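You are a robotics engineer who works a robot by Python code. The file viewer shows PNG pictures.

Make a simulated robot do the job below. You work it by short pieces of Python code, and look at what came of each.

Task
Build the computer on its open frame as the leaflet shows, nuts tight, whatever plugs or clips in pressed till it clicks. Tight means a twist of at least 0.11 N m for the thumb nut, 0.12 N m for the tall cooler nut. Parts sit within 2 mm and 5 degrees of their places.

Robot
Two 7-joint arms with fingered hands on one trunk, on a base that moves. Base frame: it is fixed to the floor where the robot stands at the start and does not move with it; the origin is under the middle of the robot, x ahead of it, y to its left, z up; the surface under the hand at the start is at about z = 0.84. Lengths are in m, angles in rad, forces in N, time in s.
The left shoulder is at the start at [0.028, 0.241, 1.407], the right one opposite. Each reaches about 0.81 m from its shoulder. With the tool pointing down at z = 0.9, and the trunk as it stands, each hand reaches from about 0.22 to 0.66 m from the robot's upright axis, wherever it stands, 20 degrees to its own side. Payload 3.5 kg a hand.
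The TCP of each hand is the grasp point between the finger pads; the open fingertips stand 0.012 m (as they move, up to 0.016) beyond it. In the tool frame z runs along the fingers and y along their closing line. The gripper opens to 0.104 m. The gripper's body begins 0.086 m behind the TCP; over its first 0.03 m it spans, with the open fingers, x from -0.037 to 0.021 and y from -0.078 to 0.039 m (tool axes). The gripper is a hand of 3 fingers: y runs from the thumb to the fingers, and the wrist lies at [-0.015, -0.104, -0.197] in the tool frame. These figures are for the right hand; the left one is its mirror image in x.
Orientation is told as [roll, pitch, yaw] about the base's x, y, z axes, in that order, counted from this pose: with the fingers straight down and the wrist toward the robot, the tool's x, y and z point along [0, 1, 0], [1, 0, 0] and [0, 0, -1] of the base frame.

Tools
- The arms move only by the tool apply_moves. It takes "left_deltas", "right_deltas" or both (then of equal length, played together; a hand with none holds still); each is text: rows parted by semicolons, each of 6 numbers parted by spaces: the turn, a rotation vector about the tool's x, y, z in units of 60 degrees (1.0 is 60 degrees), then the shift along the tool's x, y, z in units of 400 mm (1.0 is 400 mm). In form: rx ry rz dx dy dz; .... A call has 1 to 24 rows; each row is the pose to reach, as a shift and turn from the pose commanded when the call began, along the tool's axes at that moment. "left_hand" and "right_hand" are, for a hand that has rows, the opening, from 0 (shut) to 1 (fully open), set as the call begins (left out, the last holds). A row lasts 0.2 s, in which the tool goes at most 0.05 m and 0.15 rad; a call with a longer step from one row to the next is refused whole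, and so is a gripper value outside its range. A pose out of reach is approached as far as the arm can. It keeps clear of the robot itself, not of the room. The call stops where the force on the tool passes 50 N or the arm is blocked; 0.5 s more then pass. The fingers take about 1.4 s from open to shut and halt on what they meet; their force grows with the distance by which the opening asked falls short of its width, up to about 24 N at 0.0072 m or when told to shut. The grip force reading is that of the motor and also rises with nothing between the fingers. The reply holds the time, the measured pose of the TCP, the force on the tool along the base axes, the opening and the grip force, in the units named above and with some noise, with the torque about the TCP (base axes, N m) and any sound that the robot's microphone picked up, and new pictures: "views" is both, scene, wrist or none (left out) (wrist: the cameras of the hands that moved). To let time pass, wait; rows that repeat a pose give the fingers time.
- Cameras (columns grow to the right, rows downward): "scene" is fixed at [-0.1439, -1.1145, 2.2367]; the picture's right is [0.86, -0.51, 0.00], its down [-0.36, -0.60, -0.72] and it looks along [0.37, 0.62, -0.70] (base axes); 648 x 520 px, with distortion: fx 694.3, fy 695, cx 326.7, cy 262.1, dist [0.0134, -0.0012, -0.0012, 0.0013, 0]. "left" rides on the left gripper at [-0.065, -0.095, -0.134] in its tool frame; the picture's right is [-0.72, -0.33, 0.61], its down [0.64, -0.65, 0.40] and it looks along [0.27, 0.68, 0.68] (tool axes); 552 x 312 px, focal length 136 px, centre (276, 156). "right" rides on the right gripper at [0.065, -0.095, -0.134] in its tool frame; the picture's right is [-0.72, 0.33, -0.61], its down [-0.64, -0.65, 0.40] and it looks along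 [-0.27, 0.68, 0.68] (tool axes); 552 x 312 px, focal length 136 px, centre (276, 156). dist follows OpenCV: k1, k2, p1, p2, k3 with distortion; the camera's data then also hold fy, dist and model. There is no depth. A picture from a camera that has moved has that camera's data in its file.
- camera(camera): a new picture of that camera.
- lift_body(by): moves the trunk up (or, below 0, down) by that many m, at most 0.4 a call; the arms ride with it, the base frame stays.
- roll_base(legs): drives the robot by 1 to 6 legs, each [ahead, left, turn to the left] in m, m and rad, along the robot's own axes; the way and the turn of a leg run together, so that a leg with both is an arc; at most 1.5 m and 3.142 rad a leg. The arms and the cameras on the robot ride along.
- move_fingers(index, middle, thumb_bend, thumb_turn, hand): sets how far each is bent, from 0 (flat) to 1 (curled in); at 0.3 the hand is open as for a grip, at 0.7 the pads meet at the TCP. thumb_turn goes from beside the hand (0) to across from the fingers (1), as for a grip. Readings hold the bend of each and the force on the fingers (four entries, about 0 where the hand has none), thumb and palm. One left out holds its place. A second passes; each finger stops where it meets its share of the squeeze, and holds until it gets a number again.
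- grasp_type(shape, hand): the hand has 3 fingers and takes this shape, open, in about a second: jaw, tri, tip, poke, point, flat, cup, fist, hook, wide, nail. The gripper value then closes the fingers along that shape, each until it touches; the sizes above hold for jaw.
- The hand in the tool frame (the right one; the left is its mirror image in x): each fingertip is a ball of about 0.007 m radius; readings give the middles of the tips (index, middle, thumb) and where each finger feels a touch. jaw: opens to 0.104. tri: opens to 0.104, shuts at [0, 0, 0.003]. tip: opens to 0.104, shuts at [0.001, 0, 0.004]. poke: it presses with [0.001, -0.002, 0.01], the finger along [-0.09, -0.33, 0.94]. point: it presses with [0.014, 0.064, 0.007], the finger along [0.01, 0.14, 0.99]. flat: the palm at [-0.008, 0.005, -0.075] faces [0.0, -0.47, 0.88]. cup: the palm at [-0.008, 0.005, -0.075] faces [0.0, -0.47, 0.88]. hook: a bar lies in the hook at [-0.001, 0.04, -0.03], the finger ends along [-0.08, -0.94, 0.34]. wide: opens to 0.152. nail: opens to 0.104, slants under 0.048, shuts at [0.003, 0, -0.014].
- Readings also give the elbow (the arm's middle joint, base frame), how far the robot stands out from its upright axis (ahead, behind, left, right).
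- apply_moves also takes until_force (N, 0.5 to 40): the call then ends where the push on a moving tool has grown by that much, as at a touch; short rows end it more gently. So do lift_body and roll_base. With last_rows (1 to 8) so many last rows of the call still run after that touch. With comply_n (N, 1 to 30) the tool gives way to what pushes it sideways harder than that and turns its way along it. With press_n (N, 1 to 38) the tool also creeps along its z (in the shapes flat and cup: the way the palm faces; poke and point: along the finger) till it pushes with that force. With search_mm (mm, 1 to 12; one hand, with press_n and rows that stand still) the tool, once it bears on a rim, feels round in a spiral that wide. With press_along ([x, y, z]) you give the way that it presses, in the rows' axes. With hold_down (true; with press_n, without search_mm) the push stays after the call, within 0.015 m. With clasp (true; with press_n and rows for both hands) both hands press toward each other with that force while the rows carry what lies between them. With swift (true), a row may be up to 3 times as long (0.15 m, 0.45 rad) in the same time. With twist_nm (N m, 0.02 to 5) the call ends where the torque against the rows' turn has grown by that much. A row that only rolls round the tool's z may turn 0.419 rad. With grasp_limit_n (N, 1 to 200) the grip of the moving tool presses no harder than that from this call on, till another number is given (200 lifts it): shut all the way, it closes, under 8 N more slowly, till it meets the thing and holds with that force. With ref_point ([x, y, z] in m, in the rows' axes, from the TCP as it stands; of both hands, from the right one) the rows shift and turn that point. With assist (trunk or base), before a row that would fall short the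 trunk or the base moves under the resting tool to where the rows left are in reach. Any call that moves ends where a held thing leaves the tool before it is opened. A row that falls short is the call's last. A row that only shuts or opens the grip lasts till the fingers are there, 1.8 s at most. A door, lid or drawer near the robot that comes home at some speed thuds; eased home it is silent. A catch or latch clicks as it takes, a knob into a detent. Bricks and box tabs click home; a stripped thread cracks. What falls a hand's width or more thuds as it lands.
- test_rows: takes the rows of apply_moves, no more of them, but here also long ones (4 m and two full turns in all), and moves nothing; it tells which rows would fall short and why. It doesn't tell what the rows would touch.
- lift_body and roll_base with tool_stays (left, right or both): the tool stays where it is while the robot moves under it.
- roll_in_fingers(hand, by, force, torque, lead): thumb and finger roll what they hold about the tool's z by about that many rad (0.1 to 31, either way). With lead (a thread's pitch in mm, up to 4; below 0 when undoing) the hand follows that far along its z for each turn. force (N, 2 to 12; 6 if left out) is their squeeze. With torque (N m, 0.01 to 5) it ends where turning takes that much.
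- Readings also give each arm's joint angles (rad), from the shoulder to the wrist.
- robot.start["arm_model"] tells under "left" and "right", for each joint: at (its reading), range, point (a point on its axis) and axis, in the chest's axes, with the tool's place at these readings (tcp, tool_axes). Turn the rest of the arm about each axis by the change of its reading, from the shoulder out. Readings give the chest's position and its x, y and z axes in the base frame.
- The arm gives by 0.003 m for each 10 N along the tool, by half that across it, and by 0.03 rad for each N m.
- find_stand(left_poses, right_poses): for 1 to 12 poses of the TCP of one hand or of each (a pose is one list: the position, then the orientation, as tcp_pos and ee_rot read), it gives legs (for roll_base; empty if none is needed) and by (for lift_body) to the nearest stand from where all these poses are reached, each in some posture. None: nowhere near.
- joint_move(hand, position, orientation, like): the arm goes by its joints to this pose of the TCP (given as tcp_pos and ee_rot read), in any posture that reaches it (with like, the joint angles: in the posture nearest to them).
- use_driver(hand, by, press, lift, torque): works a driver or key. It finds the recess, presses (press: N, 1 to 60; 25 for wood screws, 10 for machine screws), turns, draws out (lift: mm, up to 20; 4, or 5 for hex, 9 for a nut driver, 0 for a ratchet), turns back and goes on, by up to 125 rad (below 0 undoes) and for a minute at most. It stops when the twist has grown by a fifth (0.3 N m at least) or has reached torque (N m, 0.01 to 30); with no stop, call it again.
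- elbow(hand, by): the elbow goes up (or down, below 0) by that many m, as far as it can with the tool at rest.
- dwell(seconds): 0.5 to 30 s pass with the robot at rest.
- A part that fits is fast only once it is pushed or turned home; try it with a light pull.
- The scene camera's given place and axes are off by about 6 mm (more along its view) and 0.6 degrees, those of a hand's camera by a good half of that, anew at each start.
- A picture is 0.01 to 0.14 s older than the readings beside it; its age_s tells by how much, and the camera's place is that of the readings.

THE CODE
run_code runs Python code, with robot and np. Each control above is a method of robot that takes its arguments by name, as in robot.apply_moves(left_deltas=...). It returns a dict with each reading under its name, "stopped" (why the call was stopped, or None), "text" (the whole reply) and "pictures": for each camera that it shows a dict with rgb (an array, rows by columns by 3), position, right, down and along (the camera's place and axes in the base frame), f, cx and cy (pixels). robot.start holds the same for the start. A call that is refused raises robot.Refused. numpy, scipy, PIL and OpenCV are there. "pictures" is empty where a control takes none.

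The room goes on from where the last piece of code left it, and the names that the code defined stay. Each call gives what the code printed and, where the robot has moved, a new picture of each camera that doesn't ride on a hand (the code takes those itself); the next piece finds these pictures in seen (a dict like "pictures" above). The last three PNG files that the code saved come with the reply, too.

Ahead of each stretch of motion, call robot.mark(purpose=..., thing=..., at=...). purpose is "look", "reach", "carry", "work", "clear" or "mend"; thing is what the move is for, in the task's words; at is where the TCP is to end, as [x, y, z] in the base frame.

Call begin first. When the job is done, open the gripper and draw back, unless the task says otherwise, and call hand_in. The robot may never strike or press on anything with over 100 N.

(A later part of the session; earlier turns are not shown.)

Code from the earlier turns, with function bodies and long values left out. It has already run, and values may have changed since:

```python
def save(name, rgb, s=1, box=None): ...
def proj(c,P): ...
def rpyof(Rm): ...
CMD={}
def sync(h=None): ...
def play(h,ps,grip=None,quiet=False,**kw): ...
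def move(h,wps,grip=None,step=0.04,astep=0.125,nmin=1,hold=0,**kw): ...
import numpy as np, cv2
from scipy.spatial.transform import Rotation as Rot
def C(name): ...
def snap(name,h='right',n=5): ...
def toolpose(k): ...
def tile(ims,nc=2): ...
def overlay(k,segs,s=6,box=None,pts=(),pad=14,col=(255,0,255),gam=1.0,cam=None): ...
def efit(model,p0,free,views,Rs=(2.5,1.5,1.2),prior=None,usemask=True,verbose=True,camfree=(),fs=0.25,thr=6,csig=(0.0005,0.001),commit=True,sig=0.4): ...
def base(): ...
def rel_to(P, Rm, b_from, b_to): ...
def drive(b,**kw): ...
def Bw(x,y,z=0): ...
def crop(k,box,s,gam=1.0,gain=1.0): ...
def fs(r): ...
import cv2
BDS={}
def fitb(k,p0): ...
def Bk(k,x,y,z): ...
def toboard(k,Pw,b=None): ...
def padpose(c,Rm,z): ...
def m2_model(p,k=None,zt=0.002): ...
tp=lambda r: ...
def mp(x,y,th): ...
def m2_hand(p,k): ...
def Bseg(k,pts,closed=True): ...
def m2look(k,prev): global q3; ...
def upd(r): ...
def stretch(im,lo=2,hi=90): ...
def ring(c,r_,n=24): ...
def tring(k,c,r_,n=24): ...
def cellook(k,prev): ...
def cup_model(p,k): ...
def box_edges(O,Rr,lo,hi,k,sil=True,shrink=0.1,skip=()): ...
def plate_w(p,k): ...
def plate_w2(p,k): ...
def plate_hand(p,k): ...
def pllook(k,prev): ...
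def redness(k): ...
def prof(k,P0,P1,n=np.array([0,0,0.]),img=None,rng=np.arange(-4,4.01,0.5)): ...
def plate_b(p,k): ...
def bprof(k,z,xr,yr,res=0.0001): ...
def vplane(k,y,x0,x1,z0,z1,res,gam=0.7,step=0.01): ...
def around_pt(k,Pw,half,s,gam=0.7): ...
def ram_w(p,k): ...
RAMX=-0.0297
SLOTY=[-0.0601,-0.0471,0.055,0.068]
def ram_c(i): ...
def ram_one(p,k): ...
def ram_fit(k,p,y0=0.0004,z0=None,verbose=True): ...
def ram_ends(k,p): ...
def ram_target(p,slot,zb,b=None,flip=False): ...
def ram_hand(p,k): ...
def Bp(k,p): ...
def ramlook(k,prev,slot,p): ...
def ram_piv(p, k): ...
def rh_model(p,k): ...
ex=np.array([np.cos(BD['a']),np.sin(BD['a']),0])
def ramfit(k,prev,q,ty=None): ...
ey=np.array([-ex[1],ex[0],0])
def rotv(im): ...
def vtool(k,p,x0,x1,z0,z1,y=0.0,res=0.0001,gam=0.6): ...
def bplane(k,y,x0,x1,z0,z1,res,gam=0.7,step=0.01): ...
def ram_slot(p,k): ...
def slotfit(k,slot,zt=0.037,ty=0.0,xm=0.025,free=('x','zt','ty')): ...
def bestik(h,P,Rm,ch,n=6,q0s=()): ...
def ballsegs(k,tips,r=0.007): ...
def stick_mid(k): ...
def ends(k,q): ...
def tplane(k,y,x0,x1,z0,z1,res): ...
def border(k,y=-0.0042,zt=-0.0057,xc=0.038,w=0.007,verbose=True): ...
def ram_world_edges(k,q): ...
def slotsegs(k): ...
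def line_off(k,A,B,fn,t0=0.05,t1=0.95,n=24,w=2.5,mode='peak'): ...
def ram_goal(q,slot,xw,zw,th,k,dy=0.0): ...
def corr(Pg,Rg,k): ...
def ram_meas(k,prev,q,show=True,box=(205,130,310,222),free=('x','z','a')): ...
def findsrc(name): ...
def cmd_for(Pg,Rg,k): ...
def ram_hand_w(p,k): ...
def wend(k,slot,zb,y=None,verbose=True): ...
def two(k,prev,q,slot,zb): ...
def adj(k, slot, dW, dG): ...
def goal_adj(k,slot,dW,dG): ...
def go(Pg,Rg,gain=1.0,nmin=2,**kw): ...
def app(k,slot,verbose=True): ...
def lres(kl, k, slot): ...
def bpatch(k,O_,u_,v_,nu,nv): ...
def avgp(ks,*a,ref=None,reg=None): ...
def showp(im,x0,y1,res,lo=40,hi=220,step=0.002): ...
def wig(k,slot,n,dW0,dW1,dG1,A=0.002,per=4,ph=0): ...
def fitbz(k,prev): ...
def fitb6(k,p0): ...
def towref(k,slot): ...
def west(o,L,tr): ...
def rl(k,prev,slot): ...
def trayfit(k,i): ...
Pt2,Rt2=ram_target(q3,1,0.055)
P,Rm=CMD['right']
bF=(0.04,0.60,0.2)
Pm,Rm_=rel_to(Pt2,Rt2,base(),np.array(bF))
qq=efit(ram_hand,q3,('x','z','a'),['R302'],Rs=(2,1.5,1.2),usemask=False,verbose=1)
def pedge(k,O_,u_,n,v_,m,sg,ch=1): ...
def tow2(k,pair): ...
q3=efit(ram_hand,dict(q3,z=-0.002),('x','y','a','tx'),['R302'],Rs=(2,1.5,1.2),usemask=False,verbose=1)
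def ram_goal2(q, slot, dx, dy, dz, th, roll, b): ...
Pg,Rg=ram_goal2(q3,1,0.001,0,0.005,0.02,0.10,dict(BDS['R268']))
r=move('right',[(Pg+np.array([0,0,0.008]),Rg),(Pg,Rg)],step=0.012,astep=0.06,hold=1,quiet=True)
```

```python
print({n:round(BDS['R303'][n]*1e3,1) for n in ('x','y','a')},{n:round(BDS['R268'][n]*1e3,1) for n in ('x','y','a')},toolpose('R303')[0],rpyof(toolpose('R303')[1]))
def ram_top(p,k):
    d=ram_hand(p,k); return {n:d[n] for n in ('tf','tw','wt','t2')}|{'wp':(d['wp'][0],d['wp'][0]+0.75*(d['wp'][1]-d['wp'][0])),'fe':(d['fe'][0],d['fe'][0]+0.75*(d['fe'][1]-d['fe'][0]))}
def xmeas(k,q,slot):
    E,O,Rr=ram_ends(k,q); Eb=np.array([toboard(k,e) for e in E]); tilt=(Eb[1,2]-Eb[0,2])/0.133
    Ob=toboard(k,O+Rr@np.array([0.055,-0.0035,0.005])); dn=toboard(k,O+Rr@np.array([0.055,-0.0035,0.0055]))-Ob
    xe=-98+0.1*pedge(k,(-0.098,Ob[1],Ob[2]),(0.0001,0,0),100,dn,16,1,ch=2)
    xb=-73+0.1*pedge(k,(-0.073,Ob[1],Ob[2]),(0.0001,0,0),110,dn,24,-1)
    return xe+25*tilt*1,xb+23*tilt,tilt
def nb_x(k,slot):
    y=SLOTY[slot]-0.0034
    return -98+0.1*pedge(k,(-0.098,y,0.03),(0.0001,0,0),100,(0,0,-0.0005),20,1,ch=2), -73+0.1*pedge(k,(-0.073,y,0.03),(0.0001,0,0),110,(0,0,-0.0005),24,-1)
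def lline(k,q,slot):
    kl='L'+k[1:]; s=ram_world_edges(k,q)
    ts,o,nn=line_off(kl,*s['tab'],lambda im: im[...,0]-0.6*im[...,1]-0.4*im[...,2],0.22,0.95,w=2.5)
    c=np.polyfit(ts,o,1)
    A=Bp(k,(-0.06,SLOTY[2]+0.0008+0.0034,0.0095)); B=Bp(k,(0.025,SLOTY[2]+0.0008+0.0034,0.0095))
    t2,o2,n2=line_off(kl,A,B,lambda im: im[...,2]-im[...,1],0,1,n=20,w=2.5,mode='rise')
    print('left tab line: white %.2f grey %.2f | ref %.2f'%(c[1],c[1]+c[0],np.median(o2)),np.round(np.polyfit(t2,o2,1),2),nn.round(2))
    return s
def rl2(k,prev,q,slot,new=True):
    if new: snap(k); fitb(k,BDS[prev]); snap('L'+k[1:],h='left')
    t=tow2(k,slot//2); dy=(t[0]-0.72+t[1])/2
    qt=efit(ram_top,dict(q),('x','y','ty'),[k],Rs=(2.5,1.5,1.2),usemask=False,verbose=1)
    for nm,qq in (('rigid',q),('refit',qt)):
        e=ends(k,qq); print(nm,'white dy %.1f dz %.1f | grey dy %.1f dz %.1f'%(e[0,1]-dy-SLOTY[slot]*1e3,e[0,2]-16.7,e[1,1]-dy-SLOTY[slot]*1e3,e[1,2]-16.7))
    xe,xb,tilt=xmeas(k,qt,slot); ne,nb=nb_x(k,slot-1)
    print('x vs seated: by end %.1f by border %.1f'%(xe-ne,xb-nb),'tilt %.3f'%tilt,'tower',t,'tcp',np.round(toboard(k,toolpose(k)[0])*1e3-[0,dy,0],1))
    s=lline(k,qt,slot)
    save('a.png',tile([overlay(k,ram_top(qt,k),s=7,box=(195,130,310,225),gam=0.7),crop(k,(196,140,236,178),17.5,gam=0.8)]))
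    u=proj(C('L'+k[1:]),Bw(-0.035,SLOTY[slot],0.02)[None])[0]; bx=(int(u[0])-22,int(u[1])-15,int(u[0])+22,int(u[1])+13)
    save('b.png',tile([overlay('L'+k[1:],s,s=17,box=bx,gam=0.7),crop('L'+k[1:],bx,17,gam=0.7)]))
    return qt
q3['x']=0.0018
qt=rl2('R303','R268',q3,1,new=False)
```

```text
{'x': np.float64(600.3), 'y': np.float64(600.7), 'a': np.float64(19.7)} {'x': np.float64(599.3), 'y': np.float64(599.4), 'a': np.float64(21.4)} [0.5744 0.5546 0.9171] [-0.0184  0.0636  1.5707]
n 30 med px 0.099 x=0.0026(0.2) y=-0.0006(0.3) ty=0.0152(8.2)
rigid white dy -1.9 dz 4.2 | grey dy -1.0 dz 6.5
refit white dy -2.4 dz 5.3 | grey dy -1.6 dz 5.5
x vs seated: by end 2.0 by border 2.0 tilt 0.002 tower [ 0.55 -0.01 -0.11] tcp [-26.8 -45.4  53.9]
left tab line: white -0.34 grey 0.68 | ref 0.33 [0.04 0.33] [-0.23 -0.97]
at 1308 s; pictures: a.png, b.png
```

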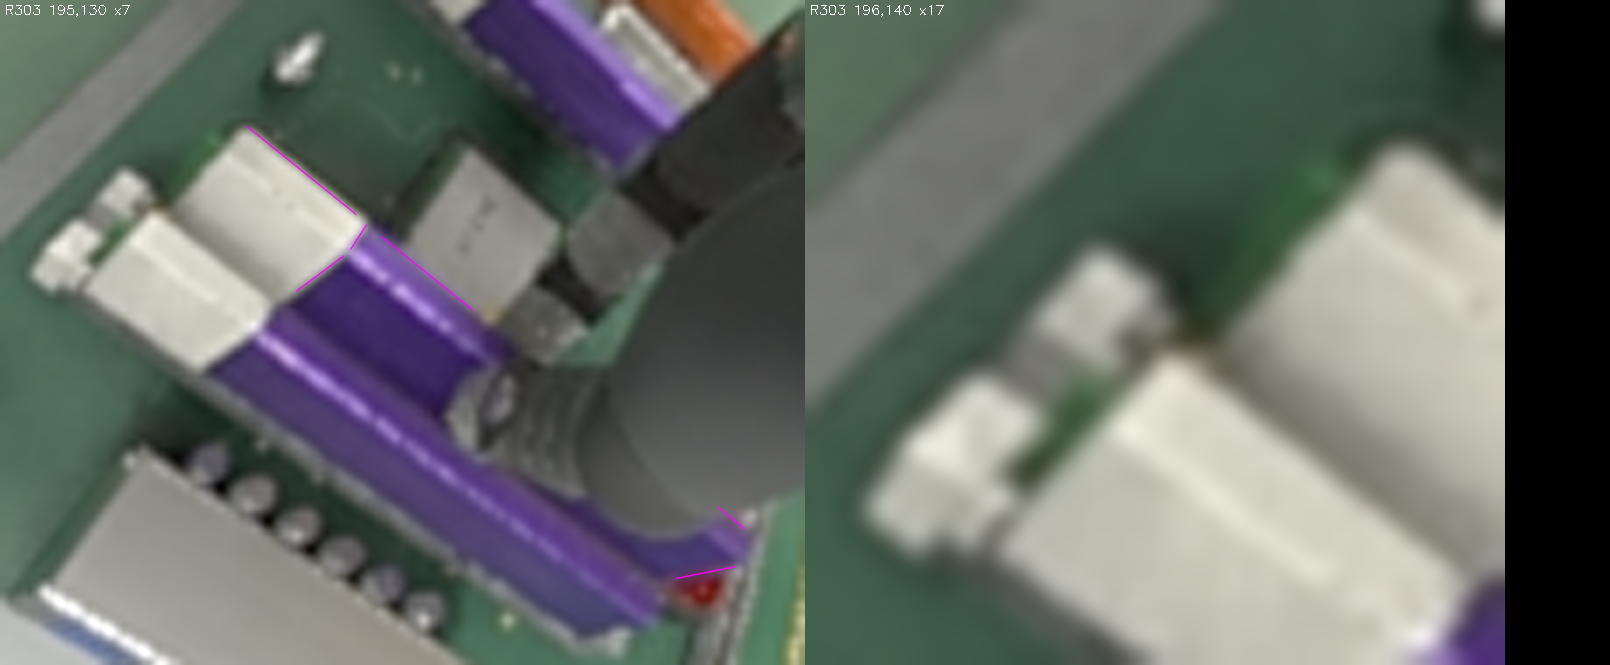

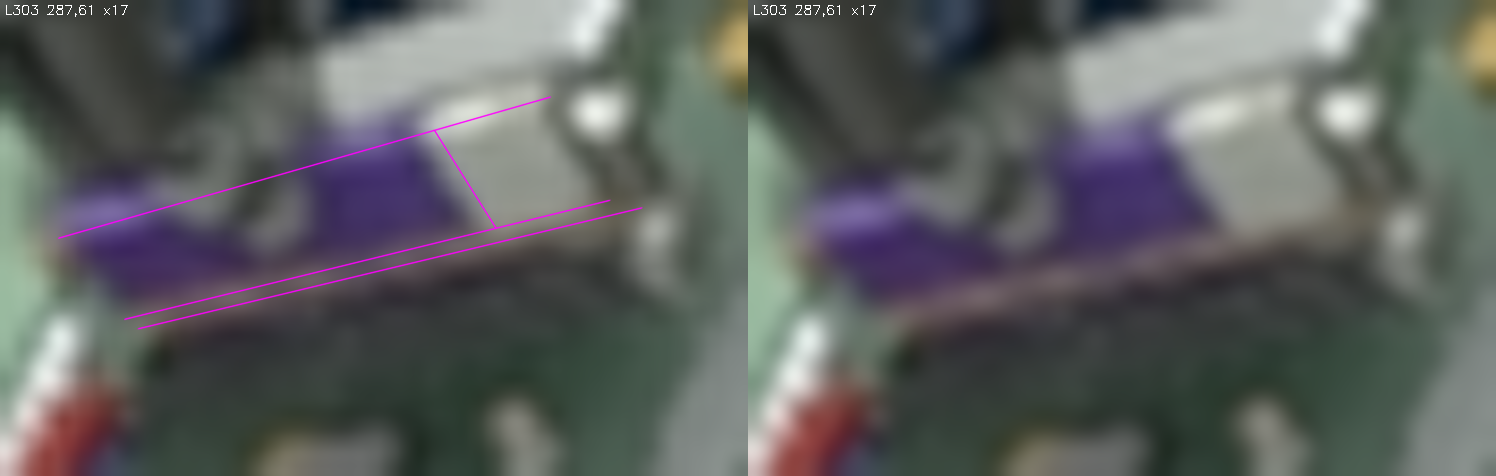

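```python
robot.mark(purpose="work",thing="memory stick",at=list(Bw(RAMX,SLOTY[1],0.046)))
ws=[adj('R303',1,np.array((-0.0011,0.0009,-0.0015))*t,np.array((0.0018,-0.002))*t) for t in (0.35,0.7,1,1)]
r=play('right',ws,quiet=True); fs(r); print(r['right_wrist_force'])
qt=rl2('R304','R303',q3,1)
```

```text
tips [[1.4, 6.8, 3.9], [-8.3, -2.4, -58.3], [0.1, -9.1, 2.7]] T [-0.01, -0.02, 0.04] touch [[0.7, 2.8, 3.2], None, [-0.3, -3.9, 3.4]]
[-0.1, 0.1, -0.7]
n 30 med px 0.115 x=0.0026(0.2) y=-0.0005(0.2) ty=0.0143(6.5)
rigid white dy -1.0 dz 2.7 | grey dy -0.1 dz 5.0
refit white dy -1.4 dz 3.7 | grey dy -0.6 dz 4.1
x vs seated: by end 1.6 by border 1.7 tilt 0.003 tower [ 0.52 -0.07 -0.14] tcp [-27.3 -44.5  52.4]
left tab line: white -0.15 grey 0.56 | ref 0.37 [0.12 0.28] [-0.23 -0.97]
at 1309 s; pictures: scene, a.png, b.png
```

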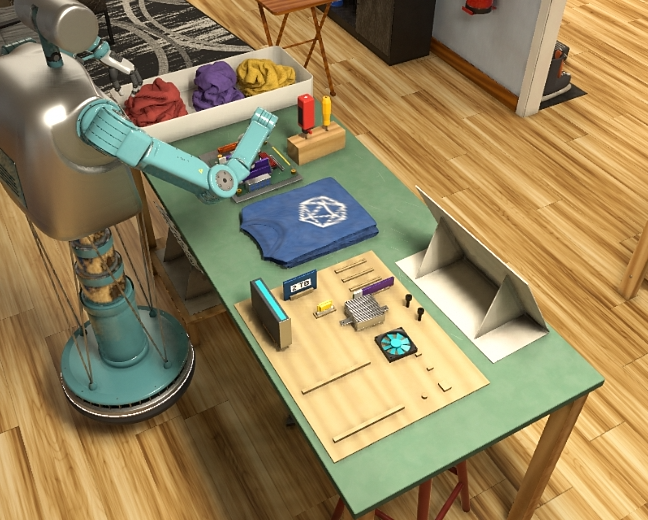

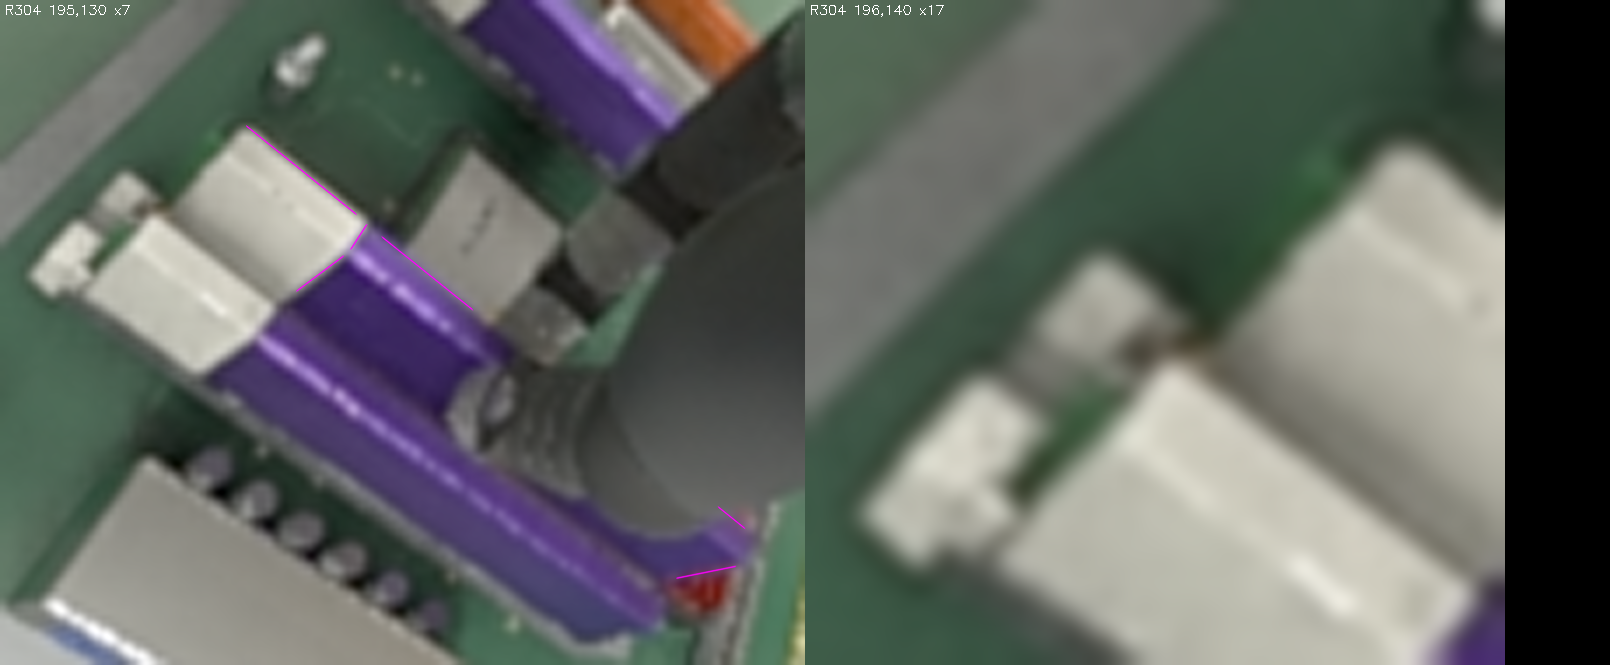

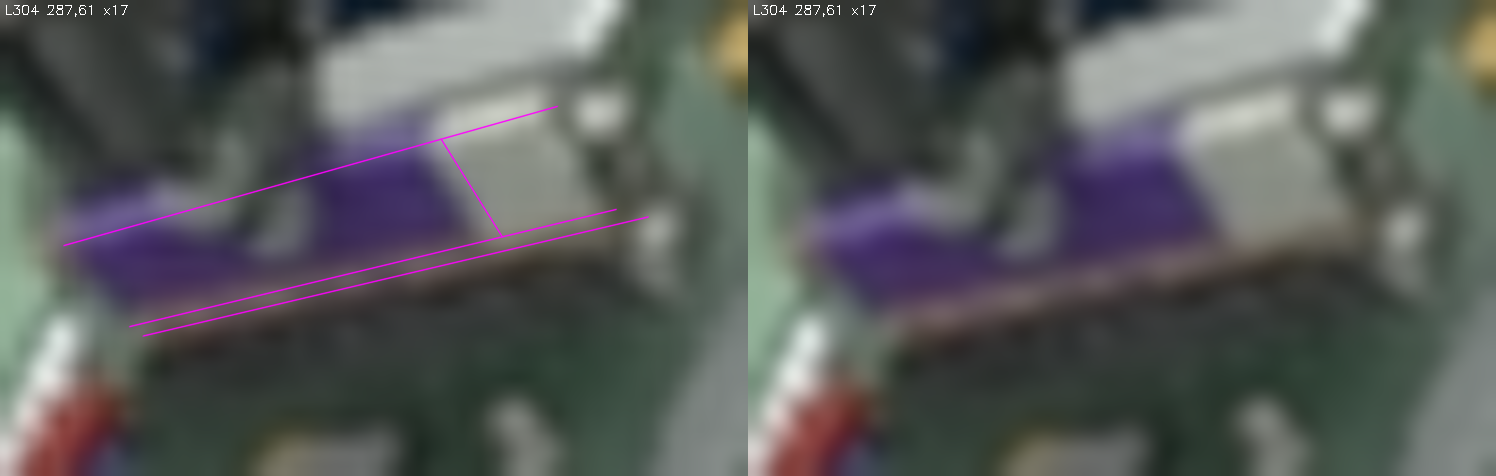

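```python
ws=[adj('R304',1,(dx,dy,dz),(gy,gz)) for dx,dy,dz,gy,gz in [(-0.0007,0.0002,-0.0003,0.0005,-0.0003),(-0.0012,0.0004,-0.0009,0.0008,-0.0009),(-0.0013,0.0005,-0.0019,0.0009,-0.0018),(-0.0013,0.0005,-0.003,0.0009,-0.0027),(-0.0013,0.0005,-0.004,0.0009,-0.0035),(-0.0013,0.0005,-0.004,0.0009,-0.0035),(-0.0013,0.0005,-0.004,0.0009,-0.0035)]]
r=play('right',ws,quiet=True); fs(r); print(r['right_wrist_force'],r.get('right_mean force'))
qt=rl2('R305','R304',q3,1)
```

```text
tips [[1.4, 6.8, 3.9], [-8.3, -2.4, -58.3], [0.1, -9.1, 2.7]] T [0.02, 0.03, 0.0] touch [[0.7, 2.7, 2.4], None, [0.5, -3.9, 3.2]]
[0.1, 1.0, -0.3] [0.13, 0.12, -0.24]
n 30 med px 0.103 x=0.0026(0.2) y=-0.0008(0.2) ty=0.0236(6.9)
rigid white dy -0.4 dz -0.8 | grey dy 1.6 dz 1.4
refit white dy -1.2 dz 0.8 | grey dy 0.7 dz -0.1
x vs seated: by end -0.3 by border -0.2 tilt -0.007 tower [ 0.41 -0.38 -0.08] tcp [-28.9 -43.4  48.9]
left tab line: white -0.51 grey 0.45 | ref 0.08 [ 0.16 -0.03] [-0.24 -0.97]
at 1310 s; pictures: scene, a.png, b.png
```

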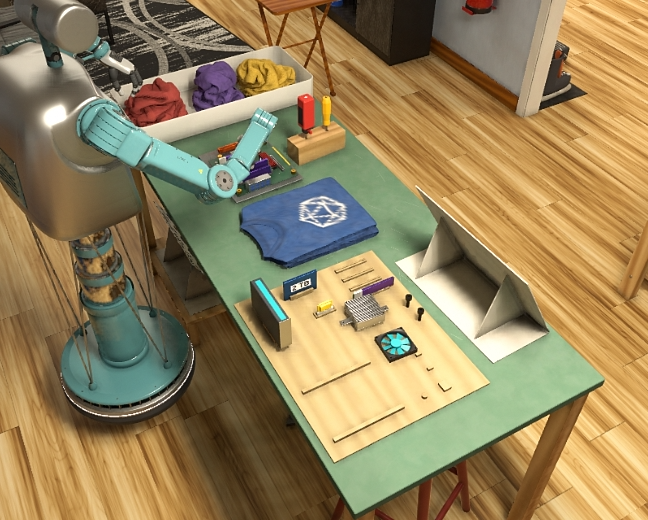

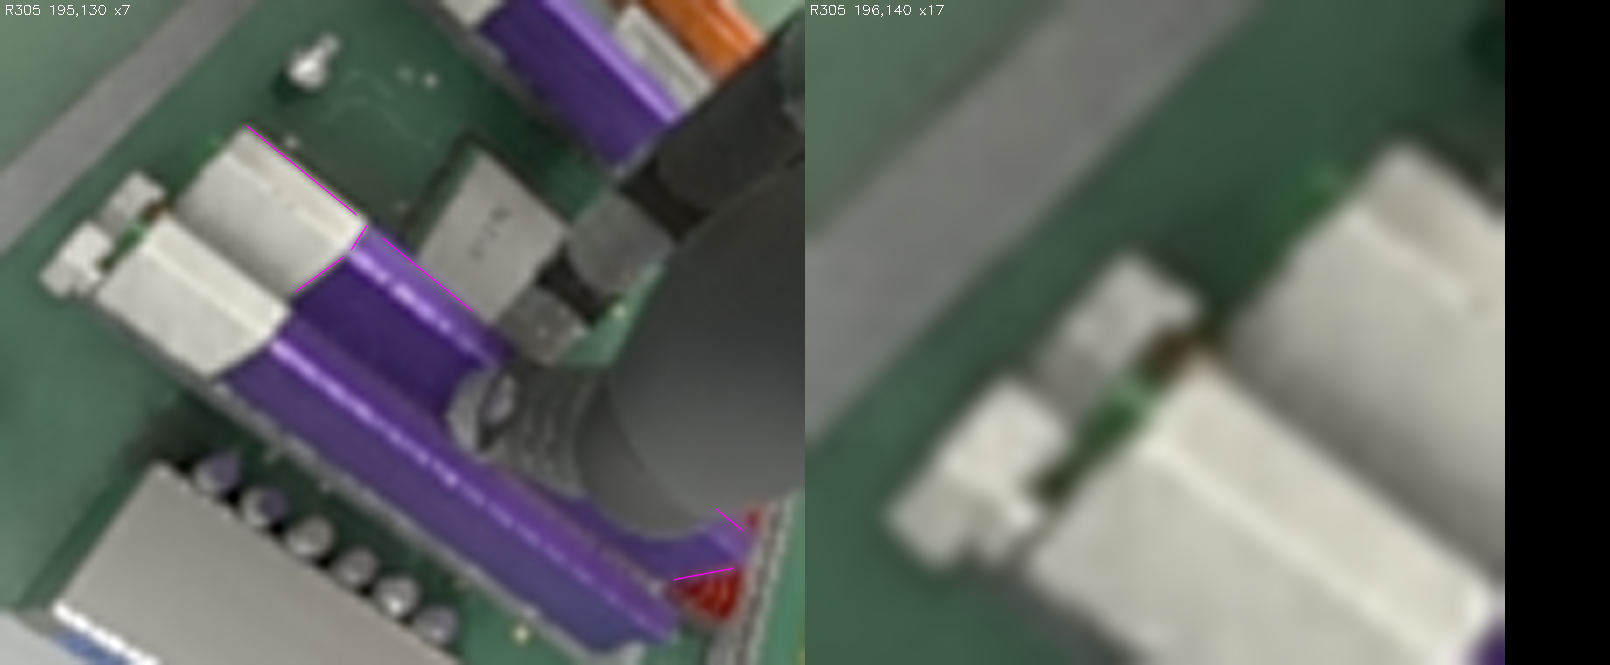

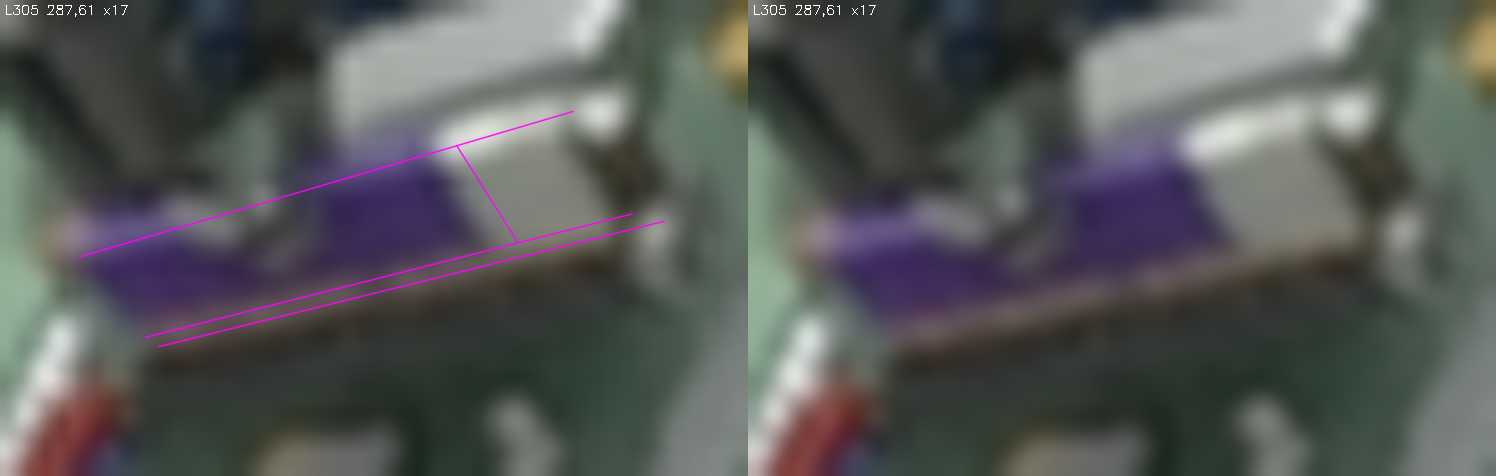

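```python
def slip(k0,k1,boxes=((226,144,242,158),(240,156,254,170),(296,201,305,213))):
    out=[]
    for b in boxes:
        A=np.asarray(C(k0)['rgb']).astype(np.float32); B=np.asarray(C(k1)['rgb']).astype(np.float32)
        f=(lambda im: im[...,2]) if b[0]<235 else ((lambda im: im[...,1]) if b[0]<280 else (lambda im: im[...,2]-im[...,1]))
        a=cv2.resize(f(A)[b[1]-4:b[3]+4,b[0]-4:b[2]+4],None,fx=8,fy=8,interpolation=cv2.INTER_CUBIC); bb=cv2.resize(f(B)[b[1]-4:b[3]+4,b[0]-4:b[2]+4],None,fx=8,fy=8,interpolation=cv2.INTER_CUBIC)
        m=cv2.matchTemplate(bb,a[32:-32,32:-32],cv2.TM_CCOEFF_NORMED); j,i=np.unravel_index(m.argmax(),m.shape); out.append(((i-32)/8,(j-32)/8))
    return np.array(out).tolist()
print(slip('R303','R304'),slip('R304','R305'))
ws=[adj('R305',1,(dx,dy,dz),(gy,gz)) for dx,dy,dz,gy,gz in [(-0.0001,0,-0.0003,-0.0003,-0.0005),(-0.0002,0,-0.0006,-0.0006,-0.0015),(-0.0002,0,-0.0009,-0.0008,-0.0026),(-0.0002,0,-0.0012,-0.0008,-0.0036),(-0.0002,0,-0.0012,-0.0008,-0.0036),(-0.0002,0,-0.0012,-0.0008,-0.0036)]]
r=play('right',ws,quiet=True); fs(r); print(r['right_wrist_force'],r.get('right_mean force'))
qt=rl2('R306','R305',q3,1); print(slip('R305','R306'))
```

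```text
[[0.0, 0.0], [0.0, 0.0], [0.125, 0.0]] [[0.0, 0.125], [0.0, 0.0], [0.125, 0.0]]
   tips [[1.4, 6.8, 3.9], [-8.3, -2.4, -58.3], [0.1, -9.1, 2.7]] T [0.03, -0.02, -0.01] touch [[0.9, 2.9, 3.3], None, [0.2, -4.0, 3.0]]
[-0.7, 0.5, 0.0] [0.56, 0.09, -0.1]
n 29 med px 0.092 x=0.0027(0.2) y=-0.0002(0.2) ty=-0.0386(6.4)
rigid white dy -0.9 dz -2.3 | grey dy -0.2 dz -1.6
refit white dy -1.2 dz -4.8 | grey dy -0.1 dz 1.0
x vs seated: by end 1.8 by border 2.0 tilt 0.043 tower [0.57 0.18 0.05] tcp [-28.1 -44.4  46.6]
left tab line: white -0.44 grey 0.07 | ref -0.09 [ 0.13 -0.14] [-0.18 -0.98]
[[-0.75, 0.75], [-0.625, 0.5], [1.625, -0.375]]
at 1311 s; pictures: scene, a.png, b.png
```

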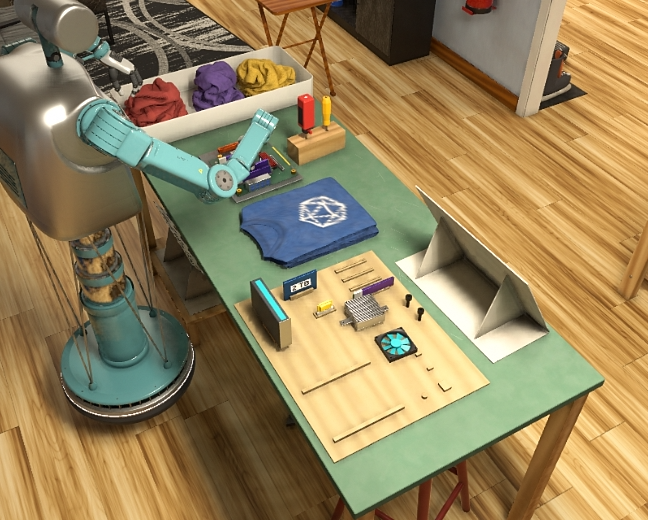

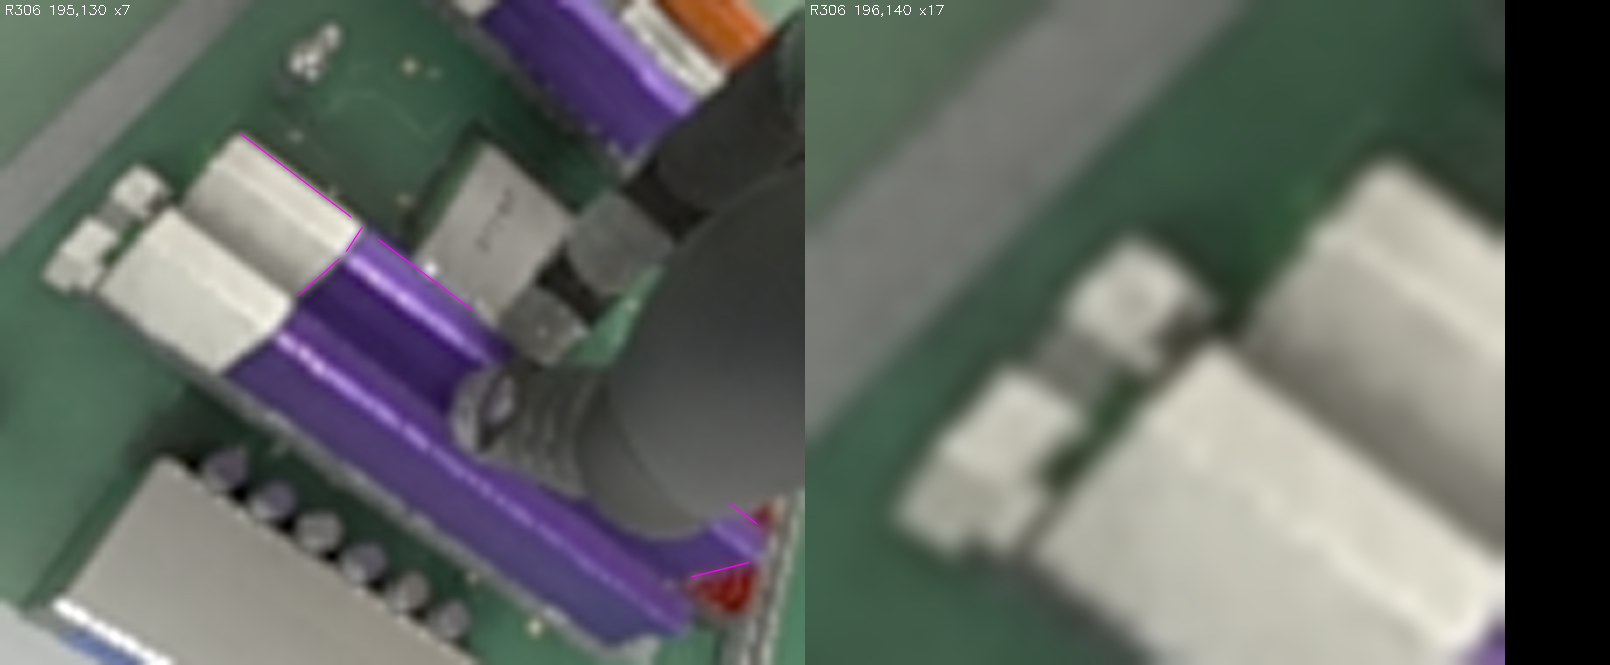

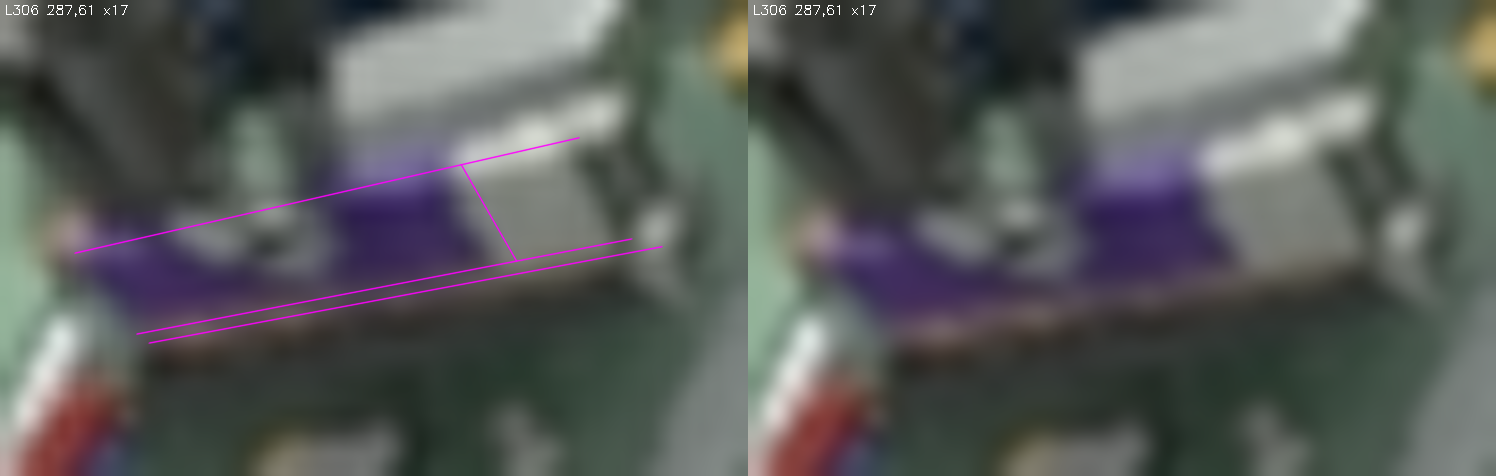

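```python
ws=[adj('R306',1,(dx,dy,dz),(gy,gz)) for dx,dy,dz,gy,gz in [(-0.0008,0.0002,0.0002,0.0002,0.0002),(-0.0016,0.0003,0.0003,0.0003,0.0003),(-0.0024,0.0004,0.0003,0.0003,0.0003),(-0.0027,0.0004,0.001,0.0003,-0.0005),(-0.0027,0.0004,0.002,0.0003,-0.0016),(-0.0027,0.0004,0.003,0.0003,-0.0028),(-0.0027,0.0004,0.003,0.0003,-0.0028),(-0.0027,0.0004,0.003,0.0003,-0.0028)]]
r=play('right',ws,quiet=True); fs(r); print(r['right_wrist_force'],r.get('right_mean force'))
q3b=dict(q3,ty=-0.05)
qt=rl2('R307','R306',q3b,1); print(slip('R306','R307'))
```

```text
tips [[1.0, 7.4, 4.5], [-8.3, -2.4, -58.3], [0.1, -9.1, 2.7]] T [0.01, 0.0, -0.02] touch [[0.9, 3.1, 3.0], None, [0.1, -3.3, 2.7]]
[0.9, -0.8, 1.0] [1.62, -0.52, -0.05]
n 28 med px 0.086 x=0.0026(0.2) y=-0.0001(0.2) ty=-0.0814(7.1)
rigid white dy 0.0 dz -2.9 | grey dy 1.1 dz -2.0
refit white dy -0.2 dz -5.0 | grey dy 1.2 dz 0.1
x vs seated: by end -0.4 by border -0.2 tilt 0.038 tower [ 0.5  -0.05  0.04] tcp [-30.3 -43.4  46. ]
left tab line: white -0.09 grey -0.08 | ref -0.10 [ 0.06 -0.11] [-0.19 -0.98]
[[-0.5, 0.875], [-0.375, 0.5], [1.125, -0.625]]
at 1313 s; pictures: scene, a.png, b.png
```

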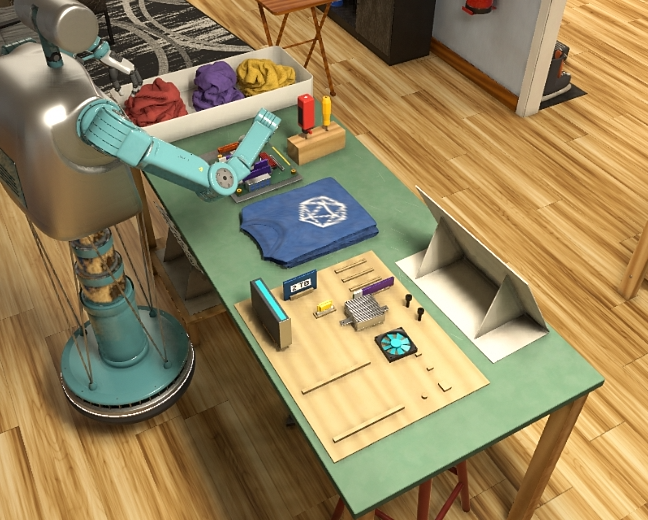

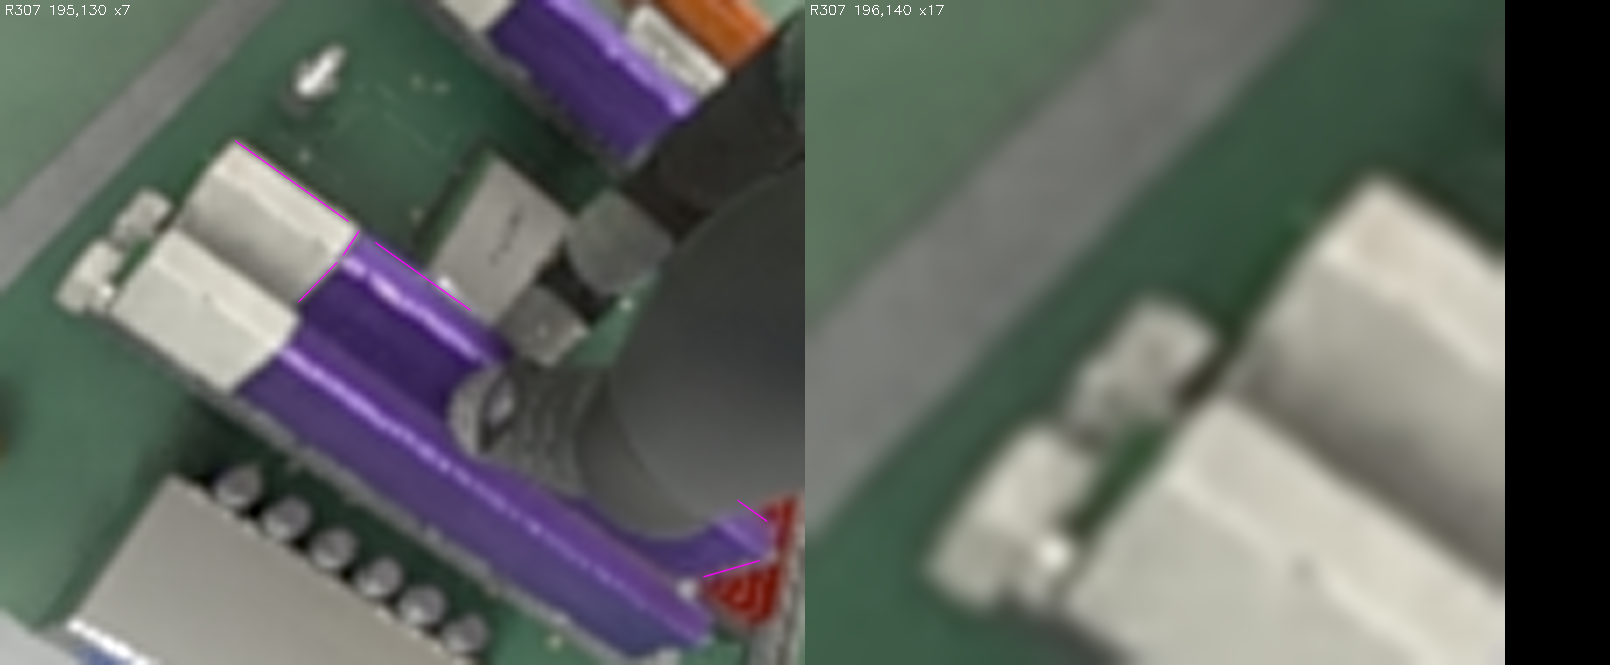

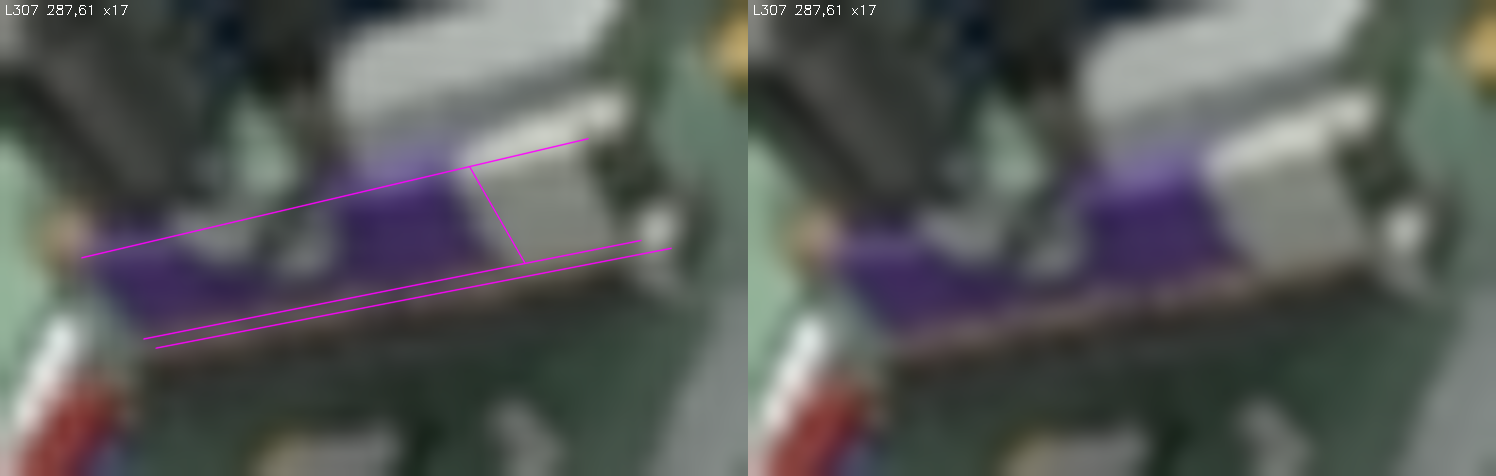

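```python
ws=[adj('R307',1,(dx,0,0),(gy,gz)) for dx,gy,gz in [(0,-0.0004,-0.0005),(0,-0.0009,-0.001),(0.0001,-0.0014,-0.0016),(0.0002,-0.0017,-0.0024),(0.0003,-0.0017,-0.0034),(0.0003,-0.0017,-0.0034),(0.0003,-0.0017,-0.0034)]]
r=play('right',ws,quiet=True); fs(r); print(r['right_wrist_force'],r.get('right_mean force'),r['right_finger forces'])
q3b=dict(q3,ty=-0.0814)
qt=rl2('R308','R307',q3b,1); print(slip('R307','R308'))
```

```text
tips [[1.0, 7.5, 4.4], [-8.3, -2.4, -58.3], [0.1, -9.1, 2.7]] T [0.02, -0.02, 0.04] touch [[1.7, 2.3, 2.7], None, [1.0, -4.8, 3.9]]
[-2.1, 0.7, 2.3] [-2.44, -0.01, 2.05] [11.2, 0.0, 0.0, 0.0, 12.1, 0.1]
n 28 med px 0.101 x=0.0034(0.2) y=-0.0001(0.2) ty=-0.1026(6.0)
rigid white dy -1.0 dz -3.3 | grey dy -0.6 dz -1.5
refit white dy -1.1 dz -4.6 | grey dy -0.6 dz 0.1
x vs seated: by end -0.4 by border 0.1 tilt 0.035 tower [ 0.67  0.1  -0.08] tcp [-29.  -44.7  46. ]
left tab line: white 0.18 grey -0.21 | ref 0.29 [0.02 0.3 ] [-0.19 -0.98]
[[-0.875, 0.0], [-0.75, 0.0], [0.375, -0.25]]
at 1315 s; pictures: scene, a.png, b.png
```

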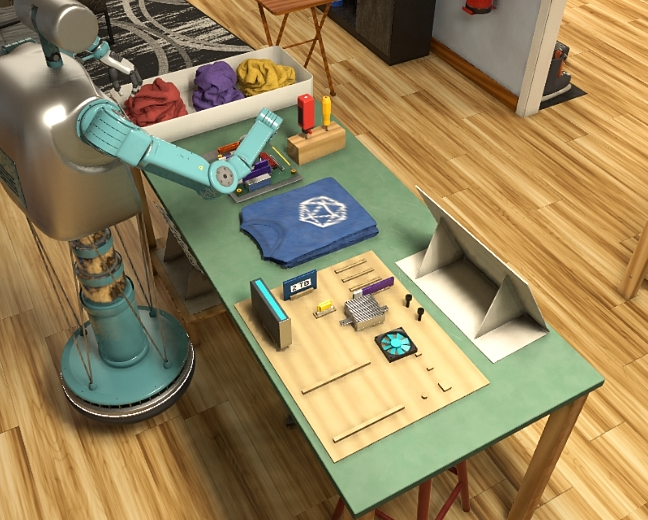

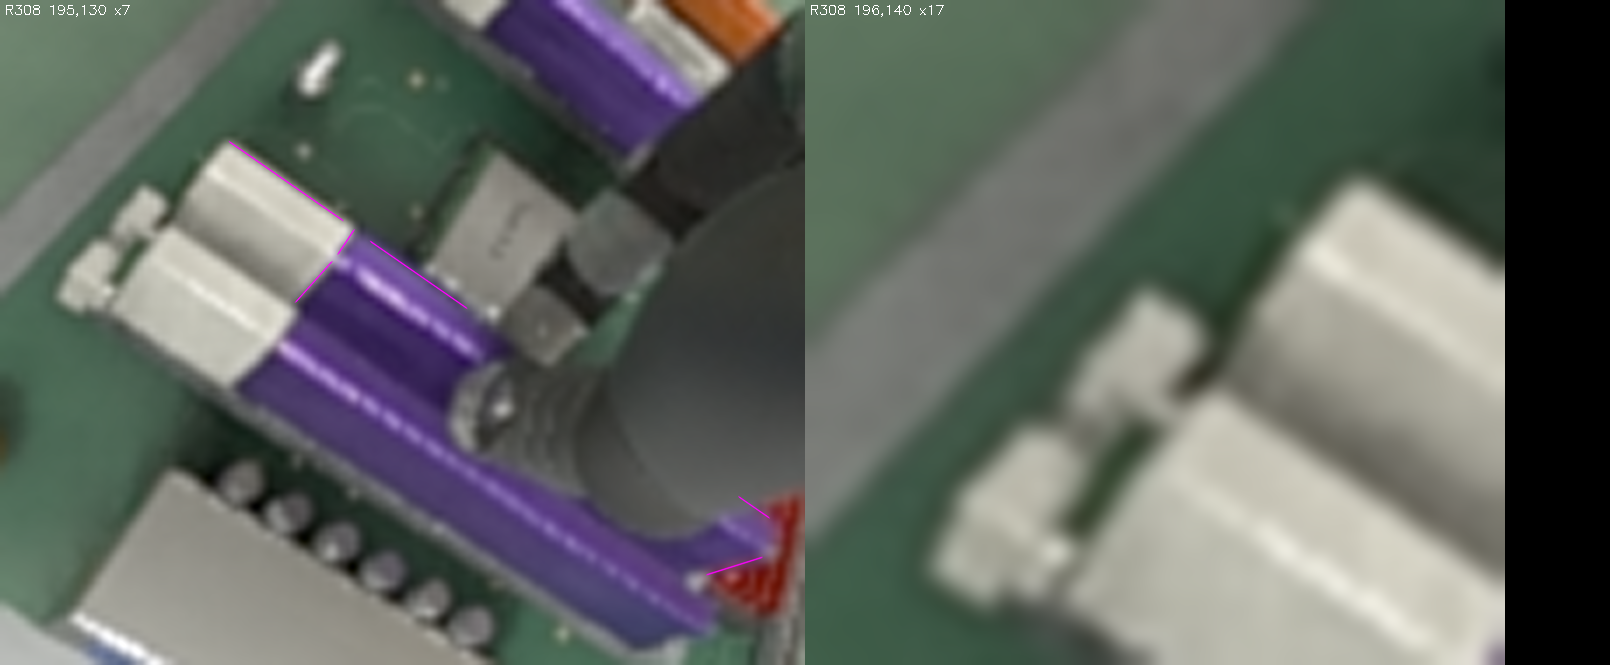

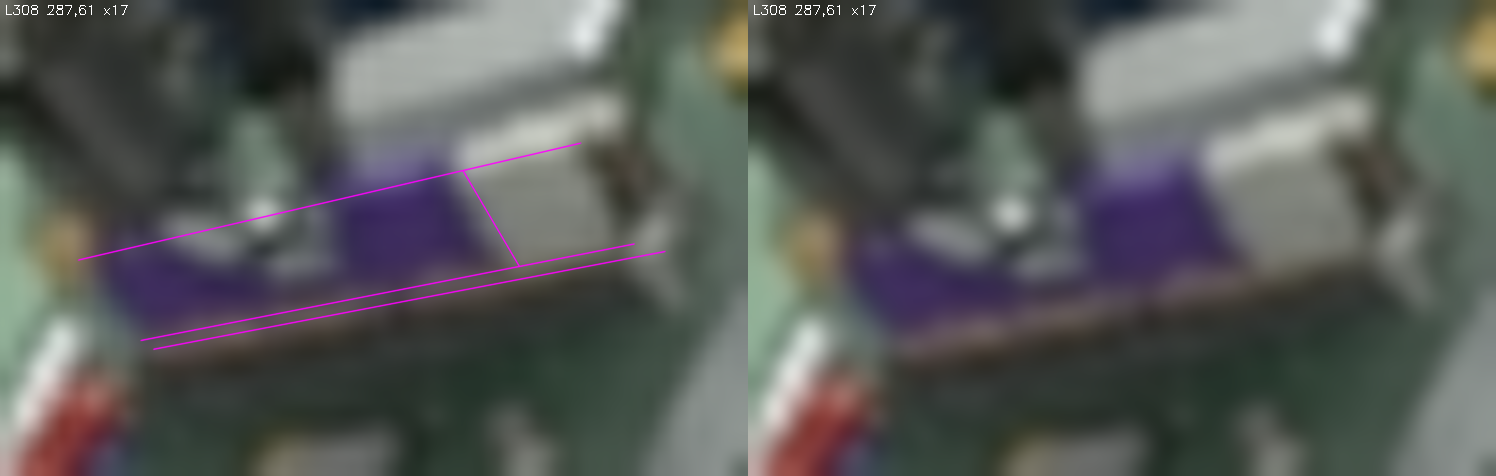

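```python
P,Rm=CMD['right']; P1=P-ex*0.0013+np.array([0,0,0.0006])
r=play('right',[(P1,Rm)]*4,quiet=True); print(r['right_wrist_force'],r.get('right_mean force'))
qt=rl2('R309','R308',qt,1); print(slip('R308','R309'))
save('c.png',tile([crop(k,(280,198,312,226),22,gam=0.6) for k in ('R306','R307','R308','R309')]))
```

```text
[0.6, 0.6, 0.4] [-0.36, 0.64, 0.47]
n 28 med px 0.048 x=0.0028(0.2) y=-0.0000(0.2) ty=-0.1006(5.7)
rigid white dy -1.4 dz -4.6 | grey dy -0.9 dz 0.2
refit white dy -1.4 dz -4.5 | grey dy -0.9 dz 0.0
x vs seated: by end -0.2 by border 0.1 tilt 0.034 tower [0.47 0.12 0.03] tcp [-29.5 -45.   46.1]
left tab line: white 0.02 grey -0.26 | ref 0.20 [0.12 0.13] [-0.19 -0.98]
[[0.375, 0.125], [0.25, 0.125], [-0.125, 0.125]]
at 1315 s; pictures: scene, a.png, b.png, c.png
```

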